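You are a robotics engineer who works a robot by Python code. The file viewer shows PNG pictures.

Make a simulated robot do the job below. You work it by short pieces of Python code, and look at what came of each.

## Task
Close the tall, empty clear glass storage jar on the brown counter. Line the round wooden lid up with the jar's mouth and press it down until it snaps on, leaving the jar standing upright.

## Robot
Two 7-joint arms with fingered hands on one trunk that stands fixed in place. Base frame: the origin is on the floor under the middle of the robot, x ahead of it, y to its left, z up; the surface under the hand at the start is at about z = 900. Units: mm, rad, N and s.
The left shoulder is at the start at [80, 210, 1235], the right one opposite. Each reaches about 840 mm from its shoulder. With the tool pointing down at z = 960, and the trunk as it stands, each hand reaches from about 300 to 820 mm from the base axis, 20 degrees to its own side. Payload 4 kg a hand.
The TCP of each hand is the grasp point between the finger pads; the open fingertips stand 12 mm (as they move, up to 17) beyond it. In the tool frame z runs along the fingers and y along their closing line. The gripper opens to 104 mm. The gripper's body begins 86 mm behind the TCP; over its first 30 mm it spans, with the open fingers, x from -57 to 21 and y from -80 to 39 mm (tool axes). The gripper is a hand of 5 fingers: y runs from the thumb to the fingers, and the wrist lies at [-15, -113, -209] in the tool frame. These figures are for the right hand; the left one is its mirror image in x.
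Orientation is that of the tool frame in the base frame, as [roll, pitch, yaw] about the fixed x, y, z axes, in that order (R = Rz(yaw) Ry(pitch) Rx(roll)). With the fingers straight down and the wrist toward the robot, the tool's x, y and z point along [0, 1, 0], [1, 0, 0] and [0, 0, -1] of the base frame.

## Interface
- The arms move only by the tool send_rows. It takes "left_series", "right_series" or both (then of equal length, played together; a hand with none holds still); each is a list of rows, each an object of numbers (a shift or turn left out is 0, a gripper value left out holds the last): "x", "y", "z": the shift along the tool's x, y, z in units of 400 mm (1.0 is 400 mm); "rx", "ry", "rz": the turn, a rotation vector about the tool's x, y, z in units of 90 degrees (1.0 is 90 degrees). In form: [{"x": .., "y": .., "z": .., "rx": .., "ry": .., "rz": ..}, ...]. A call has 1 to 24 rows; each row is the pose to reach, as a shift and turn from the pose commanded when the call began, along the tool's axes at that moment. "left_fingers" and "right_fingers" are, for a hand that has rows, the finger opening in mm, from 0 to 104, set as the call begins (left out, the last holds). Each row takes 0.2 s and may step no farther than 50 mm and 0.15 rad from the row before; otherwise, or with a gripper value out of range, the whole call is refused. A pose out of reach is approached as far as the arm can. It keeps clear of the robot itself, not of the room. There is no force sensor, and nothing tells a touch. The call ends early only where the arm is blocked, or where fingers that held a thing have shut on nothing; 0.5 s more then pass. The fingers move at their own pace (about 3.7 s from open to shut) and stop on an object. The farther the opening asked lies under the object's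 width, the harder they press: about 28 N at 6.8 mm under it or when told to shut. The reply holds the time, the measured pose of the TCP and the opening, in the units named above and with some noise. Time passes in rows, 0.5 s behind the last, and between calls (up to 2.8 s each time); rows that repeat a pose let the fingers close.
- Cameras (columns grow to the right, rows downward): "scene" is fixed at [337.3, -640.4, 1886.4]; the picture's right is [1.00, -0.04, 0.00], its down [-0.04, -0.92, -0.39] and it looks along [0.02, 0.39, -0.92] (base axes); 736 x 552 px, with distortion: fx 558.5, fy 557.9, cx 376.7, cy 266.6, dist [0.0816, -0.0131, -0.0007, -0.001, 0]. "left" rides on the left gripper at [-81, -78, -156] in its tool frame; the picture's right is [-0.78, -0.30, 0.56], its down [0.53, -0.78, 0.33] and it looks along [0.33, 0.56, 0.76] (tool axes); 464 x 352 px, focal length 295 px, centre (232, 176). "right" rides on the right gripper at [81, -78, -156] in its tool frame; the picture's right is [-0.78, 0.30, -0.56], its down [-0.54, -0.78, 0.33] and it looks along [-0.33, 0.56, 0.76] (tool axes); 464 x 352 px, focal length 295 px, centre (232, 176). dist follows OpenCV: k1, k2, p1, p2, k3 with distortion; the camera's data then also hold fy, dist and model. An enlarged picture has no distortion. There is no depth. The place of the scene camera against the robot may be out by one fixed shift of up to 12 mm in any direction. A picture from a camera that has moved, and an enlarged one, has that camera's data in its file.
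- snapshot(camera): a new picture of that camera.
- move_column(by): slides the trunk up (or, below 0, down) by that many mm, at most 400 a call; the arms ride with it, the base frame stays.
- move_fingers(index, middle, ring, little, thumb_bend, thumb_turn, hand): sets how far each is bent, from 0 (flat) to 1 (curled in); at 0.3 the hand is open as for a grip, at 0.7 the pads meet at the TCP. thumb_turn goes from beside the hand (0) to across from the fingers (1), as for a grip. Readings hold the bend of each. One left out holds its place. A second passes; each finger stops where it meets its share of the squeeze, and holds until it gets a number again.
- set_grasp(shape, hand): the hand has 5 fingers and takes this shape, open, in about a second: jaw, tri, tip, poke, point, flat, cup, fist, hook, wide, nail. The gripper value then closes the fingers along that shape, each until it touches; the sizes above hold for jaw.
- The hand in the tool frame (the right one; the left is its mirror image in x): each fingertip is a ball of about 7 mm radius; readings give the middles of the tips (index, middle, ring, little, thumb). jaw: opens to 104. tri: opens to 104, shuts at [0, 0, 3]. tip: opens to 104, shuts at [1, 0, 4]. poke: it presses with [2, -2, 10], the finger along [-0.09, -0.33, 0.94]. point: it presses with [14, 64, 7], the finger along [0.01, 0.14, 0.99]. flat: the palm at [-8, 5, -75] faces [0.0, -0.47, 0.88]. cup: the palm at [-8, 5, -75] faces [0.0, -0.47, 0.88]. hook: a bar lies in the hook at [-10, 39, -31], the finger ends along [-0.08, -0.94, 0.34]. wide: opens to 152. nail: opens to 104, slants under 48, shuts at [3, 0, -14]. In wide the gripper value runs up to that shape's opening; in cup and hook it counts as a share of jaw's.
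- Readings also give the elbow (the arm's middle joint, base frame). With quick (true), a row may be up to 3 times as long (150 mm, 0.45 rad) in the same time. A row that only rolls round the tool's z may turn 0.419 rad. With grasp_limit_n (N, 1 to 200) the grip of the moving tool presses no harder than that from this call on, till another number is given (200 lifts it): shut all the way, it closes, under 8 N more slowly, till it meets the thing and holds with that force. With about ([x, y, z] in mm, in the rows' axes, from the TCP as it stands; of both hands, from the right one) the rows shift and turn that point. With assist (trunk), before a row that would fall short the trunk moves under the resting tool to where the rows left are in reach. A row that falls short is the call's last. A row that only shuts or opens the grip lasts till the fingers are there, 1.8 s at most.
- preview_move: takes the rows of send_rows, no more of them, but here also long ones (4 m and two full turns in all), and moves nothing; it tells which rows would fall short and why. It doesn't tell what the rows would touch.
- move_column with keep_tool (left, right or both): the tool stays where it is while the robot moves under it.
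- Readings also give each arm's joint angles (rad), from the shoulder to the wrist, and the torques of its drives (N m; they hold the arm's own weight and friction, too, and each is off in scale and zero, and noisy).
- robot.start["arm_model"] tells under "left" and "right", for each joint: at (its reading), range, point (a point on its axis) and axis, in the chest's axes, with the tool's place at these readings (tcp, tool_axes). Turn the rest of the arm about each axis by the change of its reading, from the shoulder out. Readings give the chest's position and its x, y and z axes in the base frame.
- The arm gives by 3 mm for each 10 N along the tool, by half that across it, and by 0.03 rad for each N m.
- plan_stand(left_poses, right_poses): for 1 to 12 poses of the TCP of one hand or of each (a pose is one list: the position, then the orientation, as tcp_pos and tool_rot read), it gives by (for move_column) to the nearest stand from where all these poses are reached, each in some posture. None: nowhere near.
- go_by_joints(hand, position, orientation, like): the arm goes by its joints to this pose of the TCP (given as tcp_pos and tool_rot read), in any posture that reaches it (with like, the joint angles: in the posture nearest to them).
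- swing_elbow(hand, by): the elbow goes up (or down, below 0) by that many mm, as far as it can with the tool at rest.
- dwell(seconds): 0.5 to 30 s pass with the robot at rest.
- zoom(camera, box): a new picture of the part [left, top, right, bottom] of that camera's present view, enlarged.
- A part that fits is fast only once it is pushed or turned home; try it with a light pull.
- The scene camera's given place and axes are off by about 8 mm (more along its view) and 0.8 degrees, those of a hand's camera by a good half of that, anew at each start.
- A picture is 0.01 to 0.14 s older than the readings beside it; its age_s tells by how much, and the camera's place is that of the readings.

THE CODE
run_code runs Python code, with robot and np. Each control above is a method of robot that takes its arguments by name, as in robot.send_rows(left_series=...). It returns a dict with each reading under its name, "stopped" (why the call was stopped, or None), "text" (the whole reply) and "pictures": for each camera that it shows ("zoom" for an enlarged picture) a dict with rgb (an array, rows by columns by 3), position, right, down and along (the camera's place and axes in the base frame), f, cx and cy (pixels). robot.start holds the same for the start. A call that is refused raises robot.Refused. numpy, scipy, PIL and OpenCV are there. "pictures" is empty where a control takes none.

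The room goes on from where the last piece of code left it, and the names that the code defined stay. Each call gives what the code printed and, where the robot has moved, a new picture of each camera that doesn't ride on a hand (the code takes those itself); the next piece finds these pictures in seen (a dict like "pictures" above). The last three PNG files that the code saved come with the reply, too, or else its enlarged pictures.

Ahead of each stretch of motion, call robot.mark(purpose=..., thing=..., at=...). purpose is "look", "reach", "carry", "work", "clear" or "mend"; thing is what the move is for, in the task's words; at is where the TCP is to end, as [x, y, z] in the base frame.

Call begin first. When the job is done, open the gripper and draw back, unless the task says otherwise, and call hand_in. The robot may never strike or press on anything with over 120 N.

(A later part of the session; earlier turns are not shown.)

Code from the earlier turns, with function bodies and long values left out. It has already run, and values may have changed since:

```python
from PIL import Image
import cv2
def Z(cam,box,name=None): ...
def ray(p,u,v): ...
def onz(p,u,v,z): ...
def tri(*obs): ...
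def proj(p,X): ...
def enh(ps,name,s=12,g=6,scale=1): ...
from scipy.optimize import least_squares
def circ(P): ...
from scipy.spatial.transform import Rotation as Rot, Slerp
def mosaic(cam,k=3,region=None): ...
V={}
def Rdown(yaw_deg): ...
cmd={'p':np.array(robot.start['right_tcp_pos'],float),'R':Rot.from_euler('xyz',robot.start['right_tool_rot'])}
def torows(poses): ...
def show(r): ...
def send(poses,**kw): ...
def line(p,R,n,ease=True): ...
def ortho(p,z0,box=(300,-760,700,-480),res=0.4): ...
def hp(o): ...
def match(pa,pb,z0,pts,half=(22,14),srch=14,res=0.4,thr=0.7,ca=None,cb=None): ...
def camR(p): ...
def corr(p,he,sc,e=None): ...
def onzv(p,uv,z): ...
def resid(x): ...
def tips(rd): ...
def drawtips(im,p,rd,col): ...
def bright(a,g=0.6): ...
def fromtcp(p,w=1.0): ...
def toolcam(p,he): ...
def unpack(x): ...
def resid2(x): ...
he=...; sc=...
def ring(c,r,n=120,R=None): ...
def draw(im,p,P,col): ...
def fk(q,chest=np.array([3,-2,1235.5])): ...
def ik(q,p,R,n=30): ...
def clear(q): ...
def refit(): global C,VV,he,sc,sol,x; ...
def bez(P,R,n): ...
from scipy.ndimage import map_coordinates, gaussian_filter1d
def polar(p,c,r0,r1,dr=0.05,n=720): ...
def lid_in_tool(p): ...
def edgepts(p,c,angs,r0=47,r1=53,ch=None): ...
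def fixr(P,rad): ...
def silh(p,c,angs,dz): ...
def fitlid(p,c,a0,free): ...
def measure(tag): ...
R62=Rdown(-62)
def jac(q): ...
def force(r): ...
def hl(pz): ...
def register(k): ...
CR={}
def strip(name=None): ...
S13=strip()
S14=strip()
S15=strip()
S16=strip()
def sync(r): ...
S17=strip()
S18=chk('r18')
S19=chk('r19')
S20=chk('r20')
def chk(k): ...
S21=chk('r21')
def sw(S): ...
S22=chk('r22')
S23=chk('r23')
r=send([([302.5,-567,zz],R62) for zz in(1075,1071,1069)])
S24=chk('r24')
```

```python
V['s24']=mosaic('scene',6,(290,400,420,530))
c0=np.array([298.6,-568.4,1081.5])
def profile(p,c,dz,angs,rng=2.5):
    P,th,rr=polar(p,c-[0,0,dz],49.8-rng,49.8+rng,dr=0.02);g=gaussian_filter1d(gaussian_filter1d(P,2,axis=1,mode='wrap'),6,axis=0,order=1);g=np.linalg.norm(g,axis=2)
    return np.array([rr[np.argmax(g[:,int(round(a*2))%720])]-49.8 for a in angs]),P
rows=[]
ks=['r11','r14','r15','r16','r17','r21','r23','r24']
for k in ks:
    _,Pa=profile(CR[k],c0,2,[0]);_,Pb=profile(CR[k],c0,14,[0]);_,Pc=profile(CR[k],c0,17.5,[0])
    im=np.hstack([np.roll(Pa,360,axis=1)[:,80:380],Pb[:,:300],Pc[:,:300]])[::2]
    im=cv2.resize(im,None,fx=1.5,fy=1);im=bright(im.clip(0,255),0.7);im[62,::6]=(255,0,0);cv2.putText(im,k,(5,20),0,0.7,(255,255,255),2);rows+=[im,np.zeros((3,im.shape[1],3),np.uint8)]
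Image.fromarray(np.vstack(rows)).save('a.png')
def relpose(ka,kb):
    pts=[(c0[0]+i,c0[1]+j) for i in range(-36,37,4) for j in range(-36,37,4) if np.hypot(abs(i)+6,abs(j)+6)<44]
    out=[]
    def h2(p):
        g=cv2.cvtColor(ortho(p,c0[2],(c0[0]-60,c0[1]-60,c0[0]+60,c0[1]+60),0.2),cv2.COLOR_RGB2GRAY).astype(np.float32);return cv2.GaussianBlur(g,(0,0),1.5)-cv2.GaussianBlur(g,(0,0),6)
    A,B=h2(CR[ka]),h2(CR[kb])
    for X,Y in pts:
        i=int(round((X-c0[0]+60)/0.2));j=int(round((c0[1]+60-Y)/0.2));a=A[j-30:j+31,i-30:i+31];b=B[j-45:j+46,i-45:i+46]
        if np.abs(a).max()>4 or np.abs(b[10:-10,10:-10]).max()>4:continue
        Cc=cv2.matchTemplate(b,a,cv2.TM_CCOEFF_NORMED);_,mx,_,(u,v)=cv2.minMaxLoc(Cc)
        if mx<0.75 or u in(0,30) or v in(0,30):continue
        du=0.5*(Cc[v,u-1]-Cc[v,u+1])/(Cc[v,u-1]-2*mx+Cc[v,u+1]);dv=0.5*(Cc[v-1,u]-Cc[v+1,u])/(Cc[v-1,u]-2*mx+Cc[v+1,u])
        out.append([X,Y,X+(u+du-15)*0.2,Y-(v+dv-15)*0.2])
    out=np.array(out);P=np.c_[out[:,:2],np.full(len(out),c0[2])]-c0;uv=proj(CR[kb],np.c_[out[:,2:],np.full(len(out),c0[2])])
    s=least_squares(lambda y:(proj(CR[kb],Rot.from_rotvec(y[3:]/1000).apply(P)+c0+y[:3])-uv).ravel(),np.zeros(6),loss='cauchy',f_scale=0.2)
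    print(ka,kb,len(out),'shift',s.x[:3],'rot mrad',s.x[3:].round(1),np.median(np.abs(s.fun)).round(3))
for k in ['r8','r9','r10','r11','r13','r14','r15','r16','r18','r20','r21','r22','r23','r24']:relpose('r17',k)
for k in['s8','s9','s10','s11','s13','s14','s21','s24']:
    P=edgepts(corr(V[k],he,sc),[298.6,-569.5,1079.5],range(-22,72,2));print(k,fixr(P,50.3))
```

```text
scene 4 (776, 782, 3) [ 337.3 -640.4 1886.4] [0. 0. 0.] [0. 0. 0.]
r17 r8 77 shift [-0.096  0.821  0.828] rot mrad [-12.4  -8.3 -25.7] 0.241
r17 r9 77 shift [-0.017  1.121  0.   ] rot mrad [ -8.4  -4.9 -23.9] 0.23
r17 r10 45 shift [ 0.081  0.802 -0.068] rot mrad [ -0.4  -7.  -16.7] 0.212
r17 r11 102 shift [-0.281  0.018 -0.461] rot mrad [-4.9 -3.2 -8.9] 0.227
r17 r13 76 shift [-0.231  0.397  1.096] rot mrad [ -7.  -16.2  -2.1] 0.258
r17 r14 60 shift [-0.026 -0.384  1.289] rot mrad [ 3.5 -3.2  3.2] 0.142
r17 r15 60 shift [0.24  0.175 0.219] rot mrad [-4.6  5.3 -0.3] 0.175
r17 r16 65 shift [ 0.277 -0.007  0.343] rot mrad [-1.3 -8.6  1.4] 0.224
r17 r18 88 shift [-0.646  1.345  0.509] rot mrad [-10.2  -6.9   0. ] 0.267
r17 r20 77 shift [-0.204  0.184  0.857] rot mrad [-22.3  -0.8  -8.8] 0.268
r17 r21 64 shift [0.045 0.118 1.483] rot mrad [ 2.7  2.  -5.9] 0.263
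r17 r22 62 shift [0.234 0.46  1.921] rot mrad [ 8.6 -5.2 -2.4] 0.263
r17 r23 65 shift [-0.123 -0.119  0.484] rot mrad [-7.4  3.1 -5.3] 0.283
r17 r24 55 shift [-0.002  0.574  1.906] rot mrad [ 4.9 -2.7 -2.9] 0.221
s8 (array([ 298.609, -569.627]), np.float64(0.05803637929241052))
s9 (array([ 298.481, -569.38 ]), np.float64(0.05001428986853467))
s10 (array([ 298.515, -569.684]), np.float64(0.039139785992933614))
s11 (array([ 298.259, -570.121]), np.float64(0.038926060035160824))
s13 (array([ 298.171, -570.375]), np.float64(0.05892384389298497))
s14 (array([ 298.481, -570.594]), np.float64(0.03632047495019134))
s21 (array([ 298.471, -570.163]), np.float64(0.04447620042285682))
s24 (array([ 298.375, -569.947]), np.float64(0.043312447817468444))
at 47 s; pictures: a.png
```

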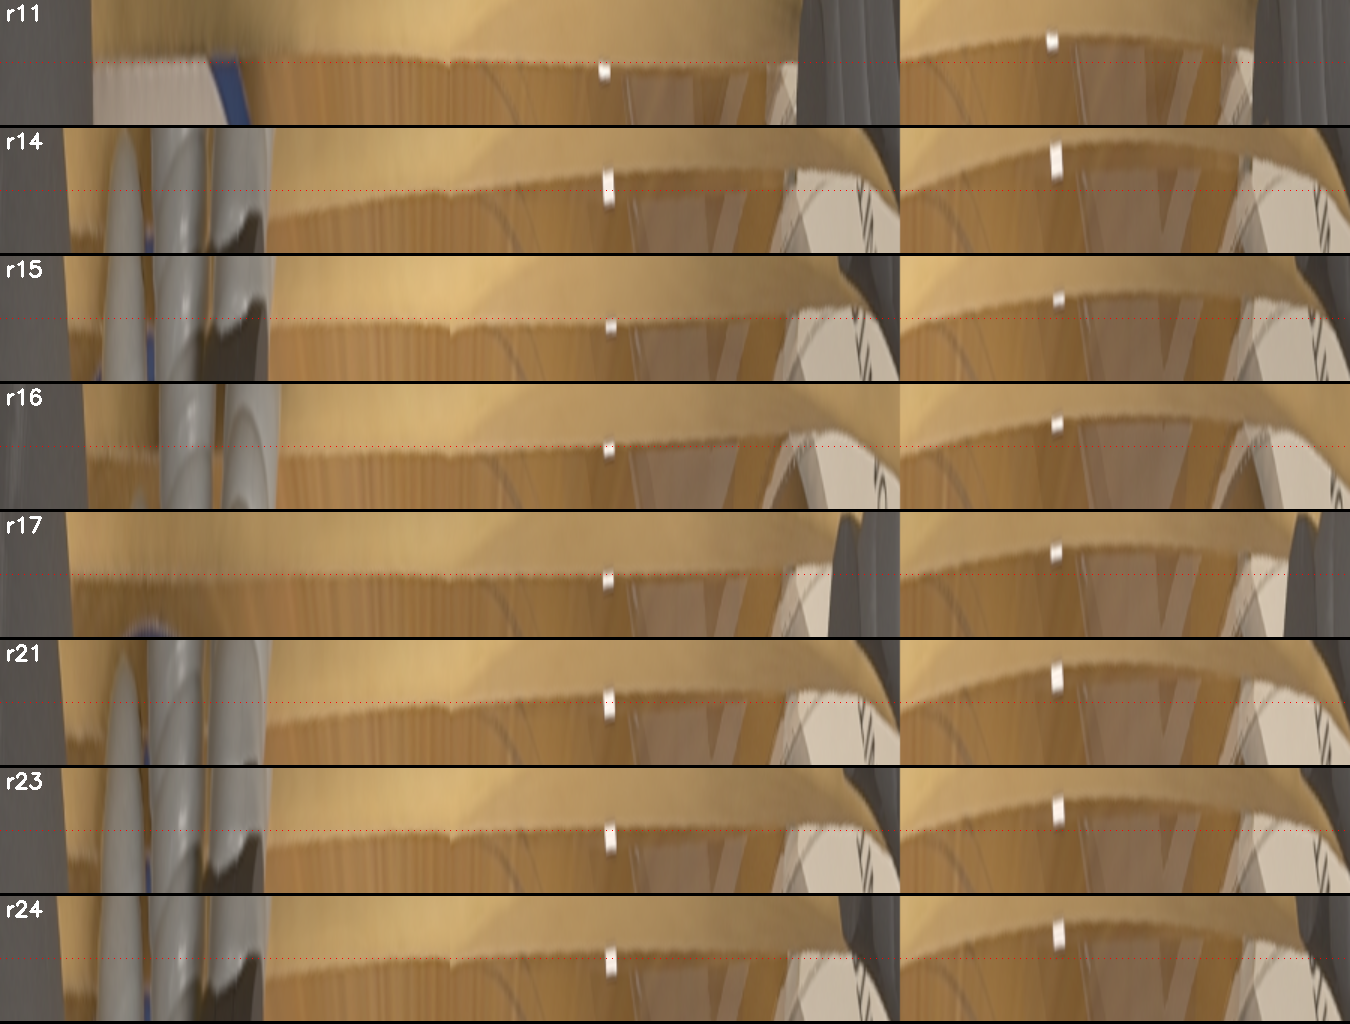

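```python
robot.mark(purpose='mend',thing='round wooden lid',at=[306,-569,1112])
r=send([([302.5,-567,zz],R62) for zz in(1075,1083,1091,1098)]);force(r)
S25=strip();print(sw(S25))
if sw(S25)>11:
    r=send([([302.5+4*s,-567-2.4*s,1099+2*np.sin(np.pi*s)],R62) for s in np.linspace(0.1,1,9)]+[([306.5,-569.4,zz],R62) for zz in(1097,1091,1082,1075.5)],right_fingers=116);force(r)
    S26=chk('r26');print(sw(S26))
    Image.fromarray(np.vstack([S25,S18,S26])).save('c.png')
    Image.fromarray(V['r26']['rgb'][440:1055,230:960]).resize((1095,922),Image.BICUBIC).save('a.png')
```

```text
cmd [ 302.5 -567.  1098. ] [3.142 0.    0.489]
{'stopped': None, 'time_s': 49.5, 'right_tcp_pos': [301.4, -567.6, 1098.8], 'right_tool_rot': [3.14, -0.001, 0.489], 'right_grip_width': 54.8, 'right_fingertips': [[6.4, 35.6, 3.3], [-10.4, 34.8, 4.4], [-26.7, 34.4, 0.1], [-42.1, 36.5, -12.0], [-0.6, -35.3, 3.3]], 'right_bend': [0.49, 0.49, 0.49, 0.49, 0.5, 1.0], 'right_joint angles': [1.772, 1.166, -0.909, 1.916, 0.771, -1.855, 0.712], 'right_joint torques': [1.15, 7.73, 2.84, 0.4, -0.92, 0.97, -0.14], 'right_elbow': [9.6, -469.9, 1105.9], 'chest position': [2.8, -3.1, 1234.3]}
force by hand [ 0.726 -1.236 -2.222] dtq [ 0.22 -0.5  -0.38 -0.58 -0.01  0.01  0.02] res [ 0.208  0.035  0.081 -0.12   0.036 -0.006  0.021]
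16.1
cmd [ 306.5 -569.4 1075.5] [3.142 0.    0.489]
{'stopped': None, 'time_s': 52.5, 'right_tcp_pos': [304.2, -569.1, 1076.3], 'right_tool_rot': [3.138, -0.001, 0.489], 'right_grip_width': 113.4, 'right_fingertips': [[6.1, 60.8, 2.4], [-10.9, 64.8, 0.4], [-27.2, 66.3, -2.8], [-42.0, 60.7, -22.2], [0.3, -64.3, -1.9]], 'right_bend': [0.28, 0.27, 0.26, 0.25, 0.14, 0.97], 'right_joint angles': [1.784, 1.103, -0.953, 1.925, 0.716, -1.812, 0.702], 'right_joint torques': [0.81, 7.77, 3.12, 1.6, -0.95, 0.8, -0.11], 'right_elbow': [7.0, -463.0, 1088.8], 'chest position': [2.8, -3.1, 1234.3]}
force by hand [-0.542  0.894  0.617] dtq [-0.12 -0.46 -0.1   0.62 -0.04 -0.16  0.05] res [-0.114 -0.527 -0.158  0.393 -0.137 -0.05   0.059]
right 16 (1055, 1391, 3) [ 339.5 -463.8 1231.1] [0. 0. 0.] [0. 0. 0.]
r26 123 [ 341.303 -467.545 1233.308] 0.4284206720996053
[ 298.569 -568.404 1082.953] [-0.231 -0.404  1.953] 0.06899350561388218
18.4
at 52 s; pictures: scene, c.png, a.png
```

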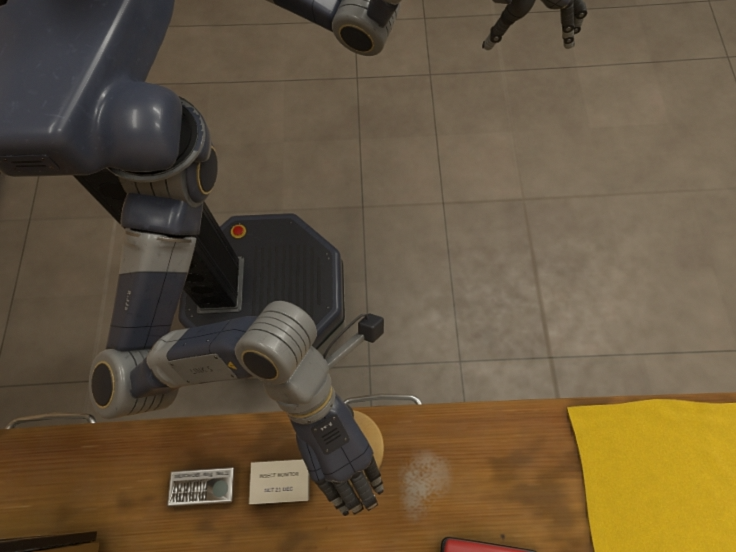

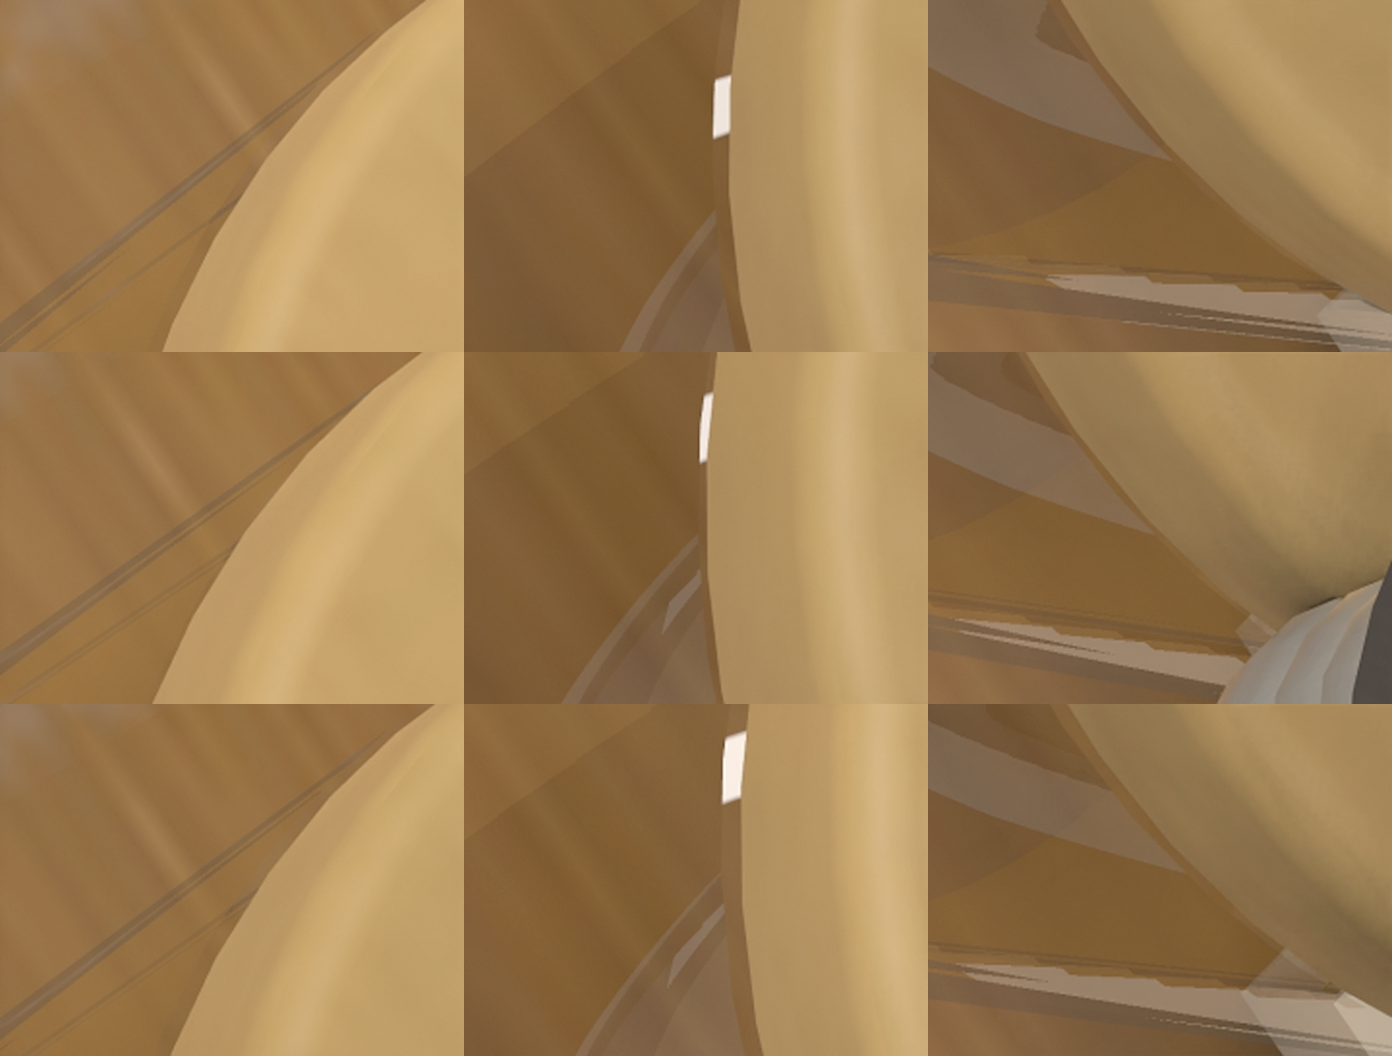

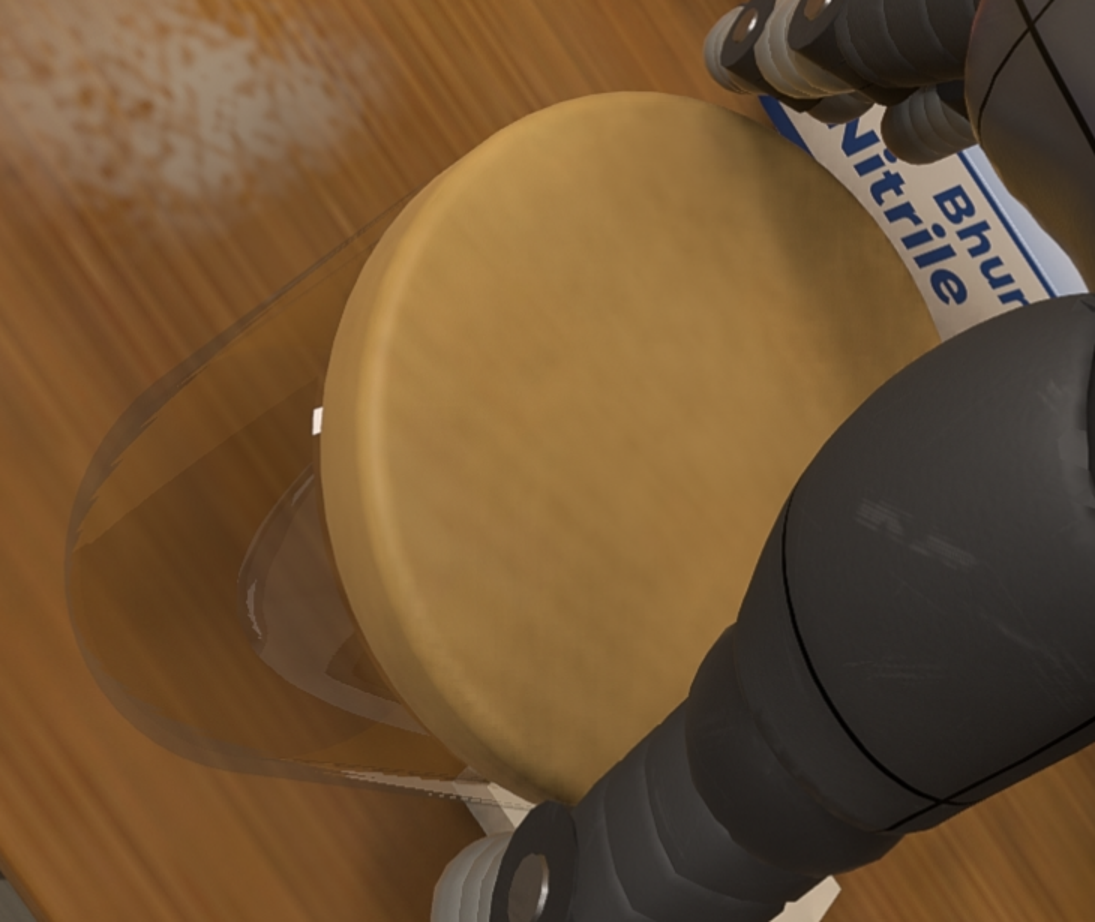

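```python
r=send([(cmd['p'],R62)],right_fingers=85,grasp_limit_n=20);force(r)
S27=strip();print(sw(S27))
r=send([([306.5,-569.4,zz],R62) for zz in(1077.5,1080.5)]);force(r)
S28=strip();print(sw(S28))
if sw(S28)>26:
    r=send([([306.5,-569.4,zz],R62) for zz in(1085,1091,1098,1105,1110,1112)]);force(r)
V['r29']=mosaic('right',3);V['r29']['rd']=r
Image.fromarray(np.vstack([S26,S27,S28])).save('c.png')
Image.fromarray(V['r29']['rgb'][440:1055,230:960]).resize((1095,922),Image.BICUBIC).save('a.png')
```

```text
cmd [ 306.5 -569.4 1075.5] [3.142 0.    0.489]
{'stopped': None, 'time_s': 53.8, 'right_tcp_pos': [304.4, -569.4, 1076.5], 'right_tool_rot': [-3.138, 0.0, 0.487], 'right_grip_width': 95.0, 'right_fingertips': [[7.3, 48.1, 4.8], [-11.5, 50.0, 4.3], [-28.3, 47.3, -0.3], [-42.3, 43.8, -12.9], [-0.3, -58.6, 2.2]], 'right_bend': [0.38, 0.37, 0.39, 0.44, 0.34, 0.98], 'right_joint angles': [1.78, 1.108, -0.949, 1.918, 0.721, -1.819, 0.703], 'right_joint torques': [0.52, 8.29, 2.99, 0.63, -0.82, 0.79, -0.3], 'right_elbow': [9.7, -463.0, 1091.6], 'chest position': [2.8, -2.7, 1234.4]}
force by hand [-0.567  0.107 -1.029] dtq [-0.41  0.06 -0.23 -0.35  0.09 -0.17 -0.14] res [-0.589  0.37   0.04  -0.188  0.048  0.051 -0.11 ]
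19.7
cmd [ 306.5 -569.4 1080.5] [3.142 0.    0.489]
{'stopped': None, 'time_s': 54.7, 'right_tcp_pos': [305.1, -569.3, 1081.2], 'right_tool_rot': [3.141, -0.001, 0.488], 'right_grip_width': 95.5, 'right_fingertips': [[7.8, 49.4, 4.2], [-11.5, 50.0, 4.3], [-26.8, 46.6, -0.2], [-43.4, 43.3, -12.3], [1.0, -57.8, 1.2]], 'right_bend': [0.38, 0.37, 0.4, 0.44, 0.34, 0.98], 'right_joint angles': [1.777, 1.117, -0.941, 1.918, 0.724, -1.824, 0.703], 'right_joint torques': [0.91, 8.55, 3.27, 0.78, -0.78, 0.99, -0.17], 'right_elbow': [9.4, -467.4, 1091.9], 'chest position': [2.8, -3.0, 1234.3]}
force by hand [ 0.147  0.2   -0.018] dtq [-0.02  0.32  0.05 -0.2   0.13  0.03 -0.01] res [ 0.077  0.36   0.083 -0.25   0.077  0.014 -0.016]
30.3
cmd [ 306.5 -569.4 1112. ] [3.142 0.    0.489]
{'stopped': None, 'time_s': 56.7, 'right_tcp_pos': [304.4, -569.8, 1112.6], 'right_tool_rot': [3.141, -0.001, 0.488], 'right_grip_width': 95.0, 'right_fingertips': [[7.8, 49.4, 4.2], [-11.5, 50.0, 4.3], [-27.7, 46.4, 0.2], [-43.4, 43.3, -12.3], [0.0, -57.5, 2.0]], 'right_bend': [0.38, 0.37, 0.4, 0.44, 0.3, 0.98], 'right_joint angles': [1.747, 1.206, -0.878, 1.894, 0.796, -1.881, 0.716], 'right_joint torques': [1.07, 9.28, 3.37, 0.67, -0.77, 0.85, -0.11], 'right_elbow': [14.8, -478.1, 1118.4], 'chest position': [2.2, -1.5, 1235.7]}
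force by hand [-0.449  0.643  0.756] dtq [ 0.14  1.05  0.15 -0.31  0.14 -0.11  0.05] res [ 0.122  0.88   0.008 -0.492  0.095 -0.049  0.056]
right 16 (1055, 1391, 3) [ 340.  -463.9 1268.7] [0. 0. 0.] [0. 0. 0.]
at 57 s; pictures: scene, c.png, a.png
```

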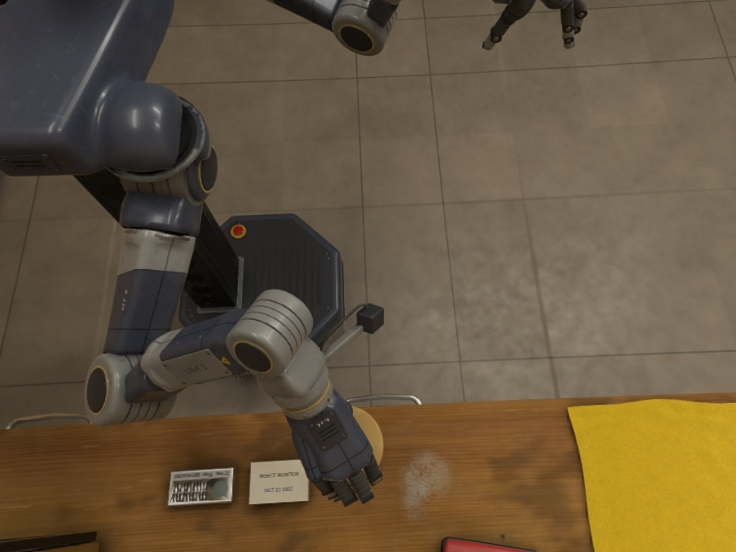

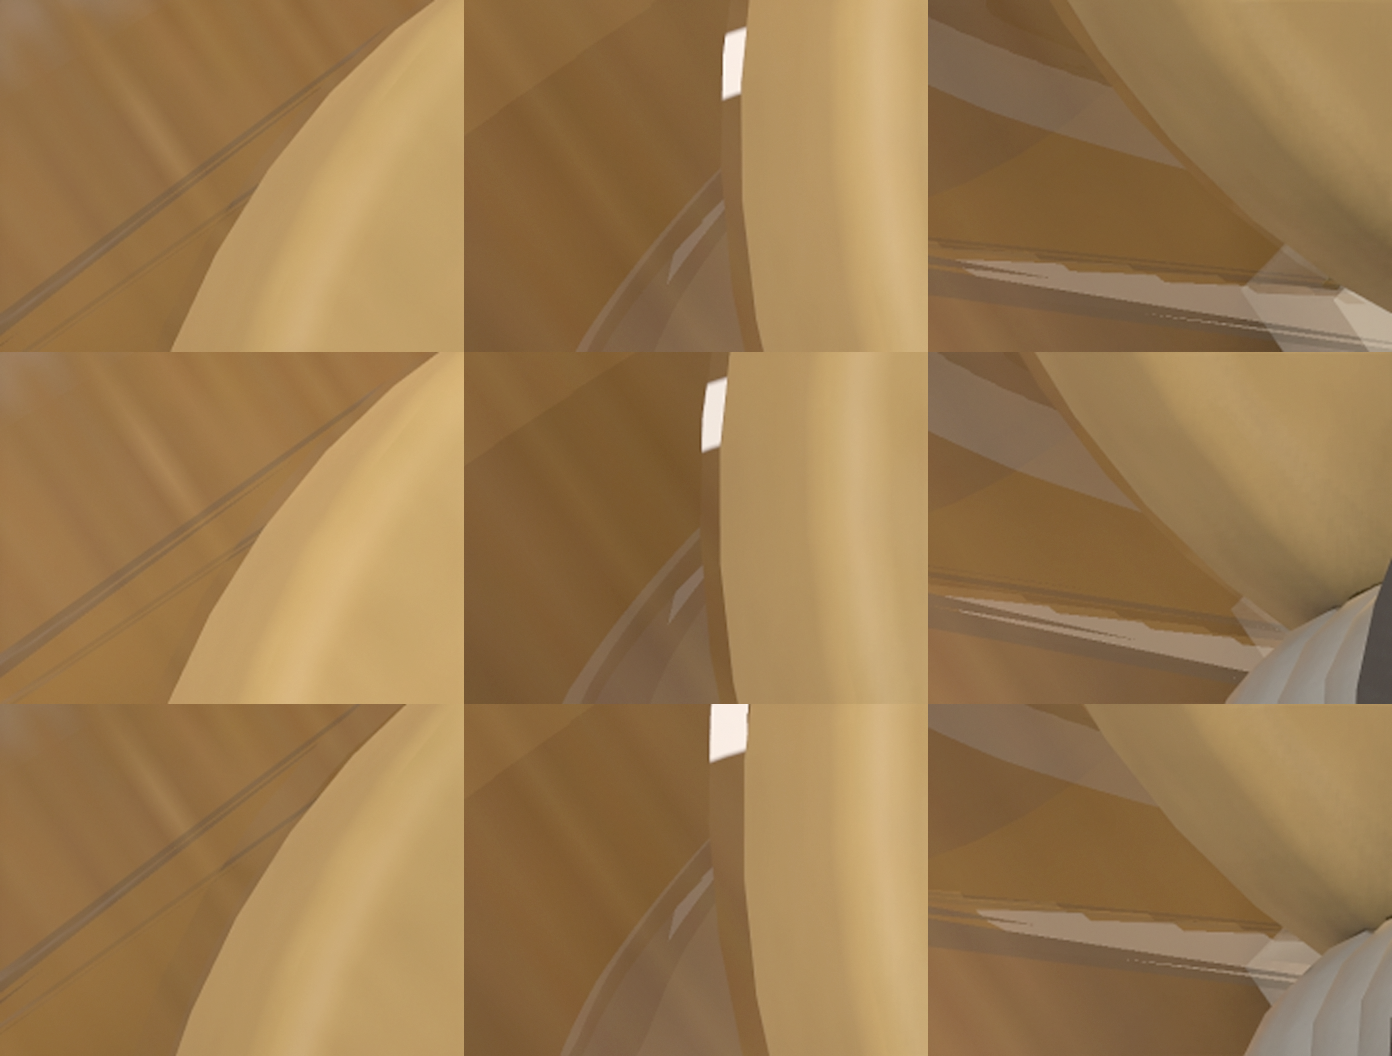

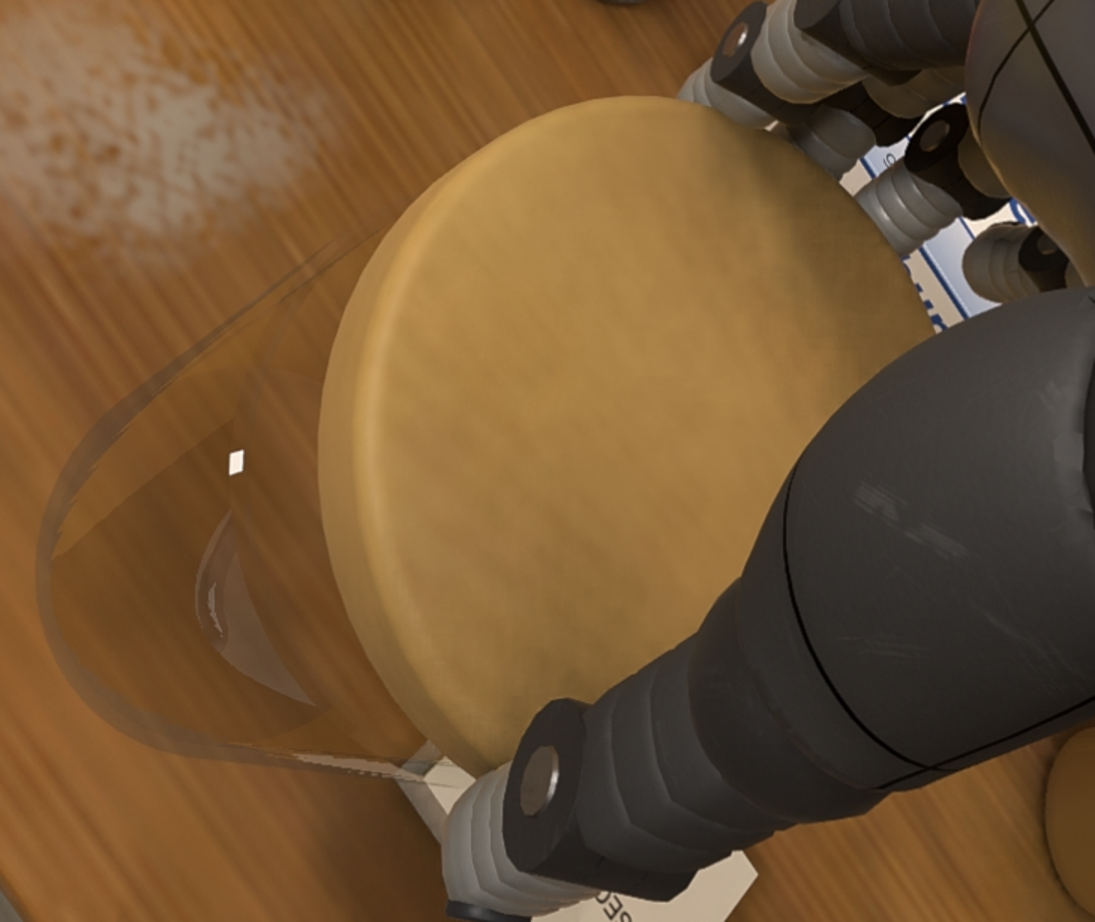

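```python
V['s29']=mosaic('scene',6,(290,400,420,530))
P=edgepts(corr(V['s29'],he,sc),[297.5,-569,1079.5+36.2+1],range(-22,72,2));print(fixr(P,50.3))
robot.mark(purpose='mend',thing='round wooden lid',at=[306,-570,1077])
r=send([([307,-569.9,1108],R62)]+[([307.8,-570.5,zz],R62) for zz in(1101,1094,1088,1084,1080.5,1077.5,1075.5)]);force(r)
S30=chk('r30');print(sw(S30))
V['s30']=mosaic('scene',6,(290,400,420,530))
P=edgepts(corr(V['s30'],he,sc),[298.6,-569.5,1079.5],range(-22,72,2));print(fixr(P,50.3))
relpose('r26','r30')
Image.fromarray(np.vstack([S18,S26,S30])).save('c.png')
```

```text
scene 4 (776, 782, 3) [ 337.3 -640.4 1886.4] [0. 0. 0.] [0. 0. 0.]
(array([ 297.772, -570.303]), np.float64(0.07394419868783786))
cmd [ 307.8 -570.5 1075.5] [3.142 0.    0.489]
{'stopped': None, 'time_s': 58.6, 'right_tcp_pos': [306.4, -570.9, 1078.4], 'right_tool_rot': [3.14, -0.001, 0.488], 'right_grip_width': 95.0, 'right_fingertips': [[5.9, 49.0, 4.1], [-12.0, 49.9, 3.1], [-27.7, 46.4, 0.2], [-43.4, 43.3, -12.3], [0.0, -57.5, 2.0]], 'right_bend': [0.38, 0.37, 0.4, 0.44, 0.3, 0.98], 'right_joint angles': [1.785, 1.117, -0.96, 1.913, 0.726, -1.803, 0.707], 'right_joint torques': [1.08, 7.64, 2.34, 0.44, -0.68, 0.35, -0.32], 'right_elbow': [5.9, -464.0, 1095.4], 'chest position': [2.7, -1.8, 1235.1]}
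force by hand [-1.587  0.576 -3.049] dtq [ 0.15 -0.59 -0.88 -0.54  0.23 -0.61 -0.16] res [-0.291  0.371 -0.029 -0.123  0.042  0.044 -0.077]
right 16 (1055, 1391, 3) [ 341.6 -466.  1232.7] [0. 0. 0.] [0. 0. 0.]
r30 122 [ 342.974 -469.318 1234.248] 0.42194654303287393
[ 299.3   -570.97  1079.676] [ 0.5   -2.97  -1.324] 0.540060260738052
26.4
scene 4 (776, 782, 3) [ 337.3 -640.4 1886.4] [0. 0. 0.] [0. 0. 0.]
(array([ 299.373, -571.64 ]), np.float64(0.07193133415698304))
r26 r30 78 shift [ 0.969 -1.239  0.45 ] rot mrad [-11.  -24.8   0.7] 0.174
at 59 s; pictures: scene, c.png
```

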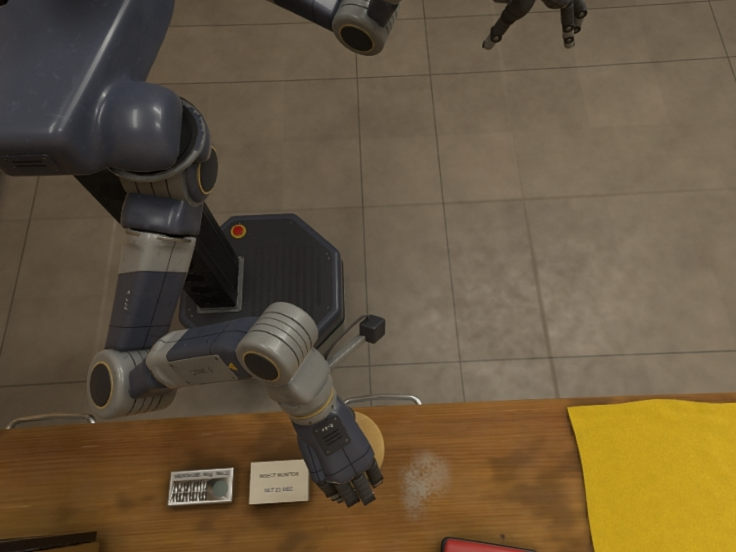

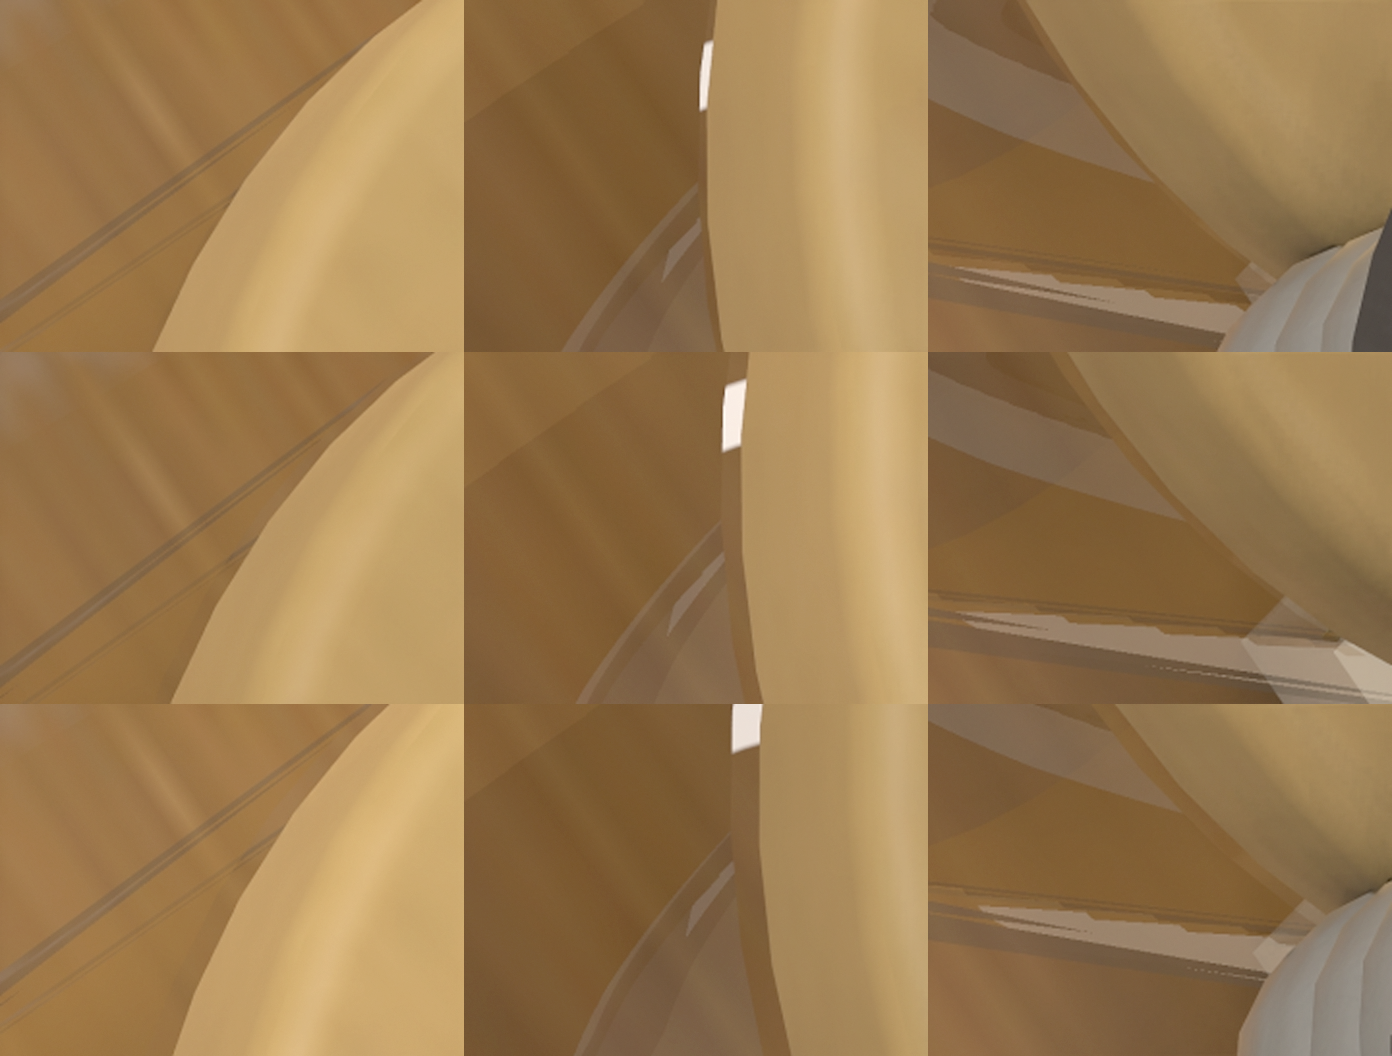

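```python
r=send([(cmd['p'],R62)],right_fingers=112);force(r)
S31=strip();print(sw(S31))
r=send([([307.8,-570.5,1082],R62),([306.5,-569.5,1093],R62),([303.3,-567.8,1099],R62)])
r=send([([303.3,-567.8,zz],R62) for zz in np.linspace(1098,1094.5,8)],right_fingers=55,grasp_limit_n=200);force(r)
S32=chk('r32');print(sw(S32));relpose('r21','r32')
V['s32']=mosaic('scene',6,(290,400,420,530))
P=edgepts(corr(V['s32'],he,sc),[298.6,-569.5,1079.5],range(-22,72,2));print(fixr(P,50.3))
Image.fromarray(np.vstack([S31,S21,S32])).save('c.png')
```

```text
cmd [ 307.8 -570.5 1075.5] [3.142 0.    0.489]
{'stopped': None, 'time_s': 59.9, 'right_tcp_pos': [305.6, -570.8, 1075.6], 'right_tool_rot': [3.141, -0.001, 0.488], 'right_grip_width': 109.7, 'right_fingertips': [[6.9, 62.1, 0.8], [-12.3, 63.3, 1.9], [-28.3, 64.0, -2.5], [-43.3, 57.8, -19.9], [0.6, -63.4, 0.6]], 'right_bend': [0.28, 0.28, 0.27, 0.28, 0.36, 0.98], 'right_joint angles': [1.787, 1.114, -0.963, 1.915, 0.721, -1.801, 0.707], 'right_joint torques': [0.3, 8.26, 3.34, 1.25, -0.78, 0.92, -0.17], 'right_elbow': [6.2, -465.0, 1091.6], 'chest position': [2.4, -1.9, 1234.3]}
force by hand [-0.135  1.031  0.724] dtq [-0.63  0.03  0.12  0.27  0.13 -0.04 -0.01] res [-0.448 -0.036  0.058 -0.033 -0.021 -0.016 -0.018]
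22.7
cmd [ 303.3 -567.8 1099. ] [3.142 0.    0.489]
{'stopped': None, 'time_s': 61.0, 'right_tcp_pos': [301.6, -569.8, 1099.0], 'right_tool_rot': [3.141, -0.001, 0.488], 'right_grip_width': 109.3, 'right_fingertips': [[6.9, 62.1, 0.8], [-12.3, 63.3, 1.9], [-28.3, 64.0, -2.5], [-42.8, 60.0, -20.6], [-0.2, -64.0, -0.6]], 'right_bend': [0.28, 0.28, 0.27, 0.25, 0.24, 0.97], 'right_joint angles': [1.77, 1.166, -0.902, 1.913, 0.771, -1.859, 0.707], 'right_joint torques': [0.31, 8.69, 3.32, 0.45, -0.78, 1.03, -0.19], 'right_elbow': [9.2, -471.0, 1107.0], 'chest position': [2.3, -1.9, 1234.3]}
cmd [ 303.3 -567.8 1094.5] [3.142 0.    0.489]
{'stopped': None, 'time_s': 63.8, 'right_tcp_pos': [302.7, -568.3, 1094.4], 'right_tool_rot': [3.141, -0.001, 0.488], 'right_grip_width': 55.5, 'right_fingertips': [[5.8, 33.5, 3.8], [-10.8, 33.6, 3.9], [-27.7, 35.1, 0.1], [-42.4, 36.5, -11.9], [-0.8, -35.1, 3.1]], 'right_bend': [0.49, 0.49, 0.49, 0.49, 0.48, 1.0], 'right_joint angles': [1.772, 1.155, -0.911, 1.92, 0.761, -1.855, 0.71], 'right_joint torques': [0.64, 7.98, 3.06, 1.14, -0.84, 0.98, -0.19], 'right_elbow': [11.7, -472.6, 1104.1], 'chest position': [2.5, -1.9, 1234.3]}
force by hand [ 0.203  0.301 -0.281] dtq [-0.29 -0.25 -0.16  0.16  0.07  0.02 -0.03] res [-0.152 -0.118 -0.048  0.117 -0.024  0.024 -0.037]
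right 16 (1055, 1391, 3) [ 337.3 -461.8 1249.9] [0. 0. 0.] [0. 0. 0.]
r32 119 [ 338.88  -466.125 1252.071] 0.4323757778897175
[ 299.796 -571.662 1077.913] [ 0.996 -3.662 -3.087] 0.6859383267310761
20.4
r21 r32 73 shift [ 0.907 -1.793 -0.511] rot mrad [  0.9  20.1 -10.2] 0.308
scene 4 (776, 782, 3) [ 337.3 -640.4 1886.4] [0. 0. 0.] [0. 0. 0.]
(array([ 299.671, -571.667]), np.float64(0.042047844104048764))
at 64 s; pictures: scene, c.png
```

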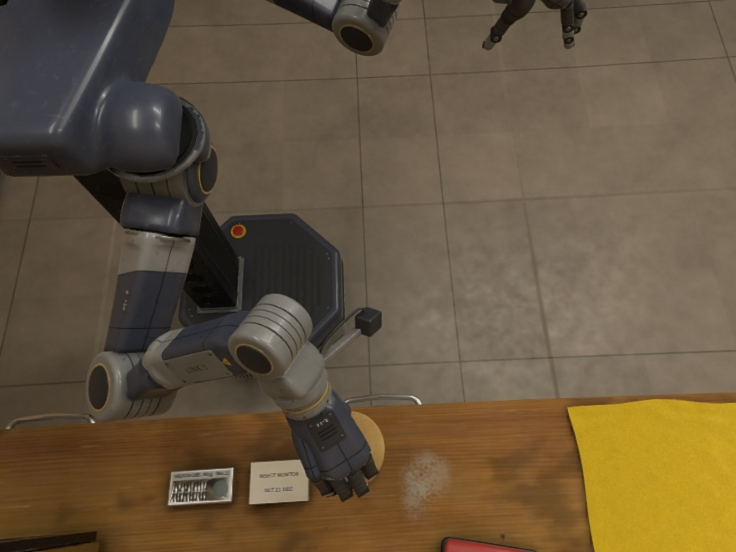

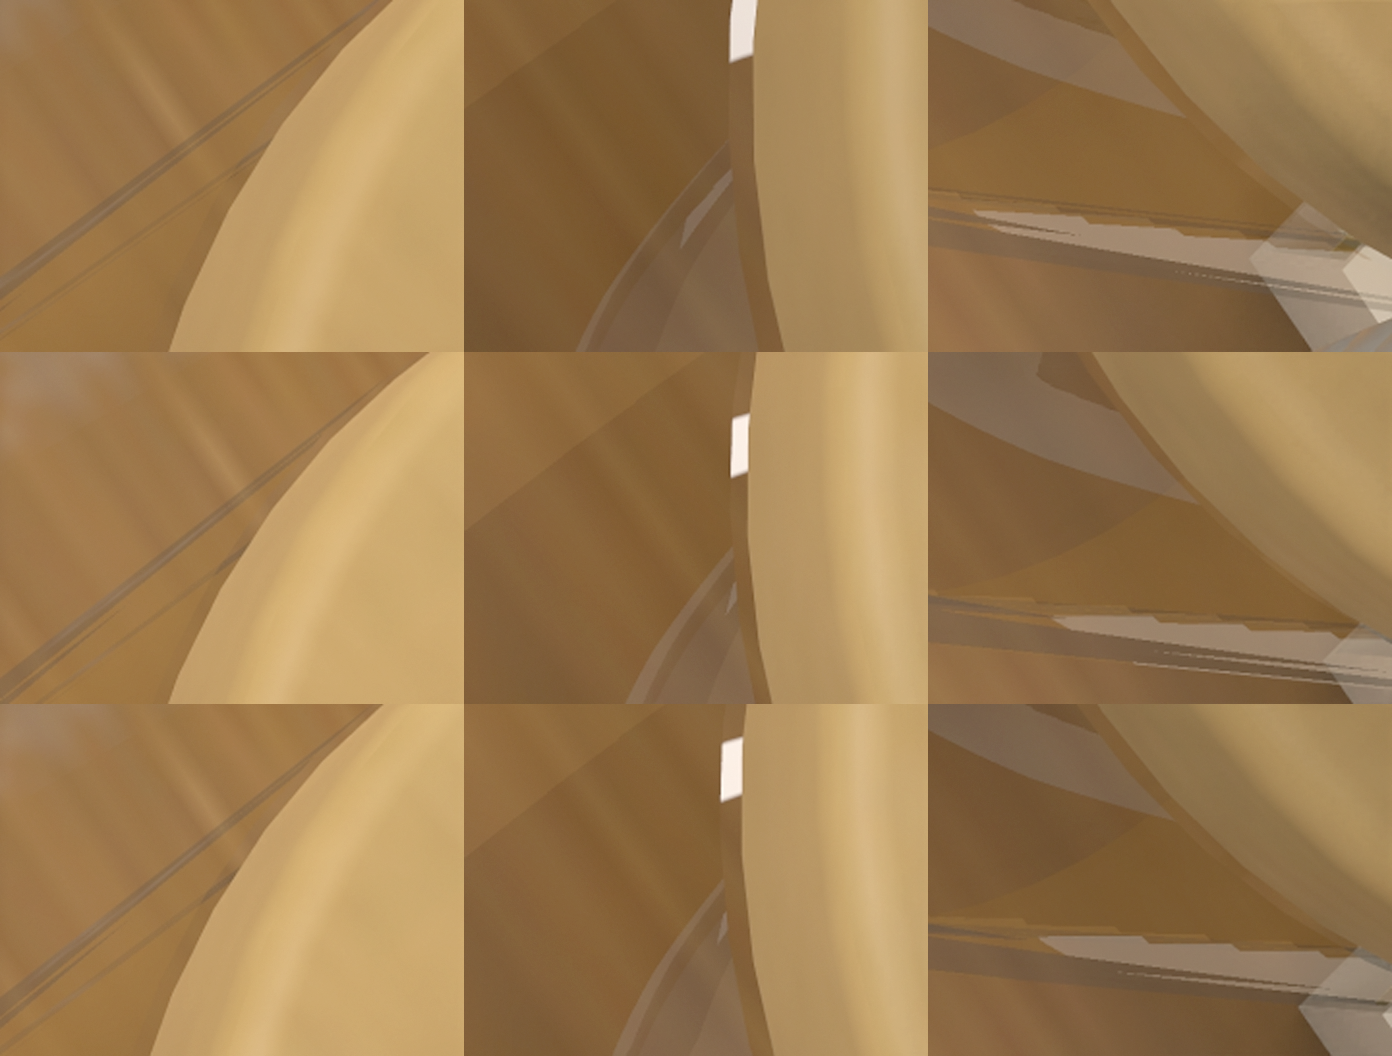

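```python
robot.mark(purpose='work',thing='round wooden lid',at=[303,-569,1090])
r=send([([303.6,-568.5,zz],R62) for zz in(1091,1087,1082,1076,1073)]);force(r)
S33=chk('r33');print(sw(S33));relpose('r32','r33')
Image.fromarray(np.vstack([S32,S15,S33])).save('c.png')
```

```text
cmd [ 303.6 -568.5 1073. ] [3.142 0.    0.489]
{'stopped': None, 'time_s': 65.3, 'right_tcp_pos': [302.2, -568.4, 1090.4], 'right_tool_rot': [3.128, -0.007, 0.487], 'right_grip_width': 55.5, 'right_fingertips': [[6.5, 35.5, 4.0], [-10.4, 34.1, 3.0], [-27.7, 35.1, 0.1], [-42.4, 36.5, -11.9], [-0.1, -36.2, 2.7]], 'right_bend': [0.49, 0.49, 0.49, 0.49, 0.5, 1.0], 'right_joint angles': [1.785, 1.134, -0.935, 1.915, 0.744, -1.815, 0.707], 'right_joint torques': [0.51, -0.65, -4.74, -2.94, 1.55, -2.29, -0.57], 'right_elbow': [9.2, -465.9, 1098.6], 'chest position': [0.2, 2.4, 1235.7]}
force by hand [ -1.162   2.353 -29.854] dtq [-0.42 -8.88 -7.96 -3.92  2.46 -3.25 -0.41] res [-0.316  0.523  0.247 -0.499  0.14   0.051 -0.096]
right 16 (1055, 1391, 3) [ 336.5 -461.5 1245.2] [0. 0. 0.] [0. 0. 0.]
r33 117 [ 337.053 -465.261 1247.388] 0.32791546137048044
[ 300.098 -569.563 1081.514] [ 1.298 -1.563  0.514] 0.07030632596001851
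5.8
r32 r33 46 shift [ 0.253  0.927 -0.566] rot mrad [-2.7 -4.3  1.1] 0.235
at 65 s; pictures: scene, c.png
```

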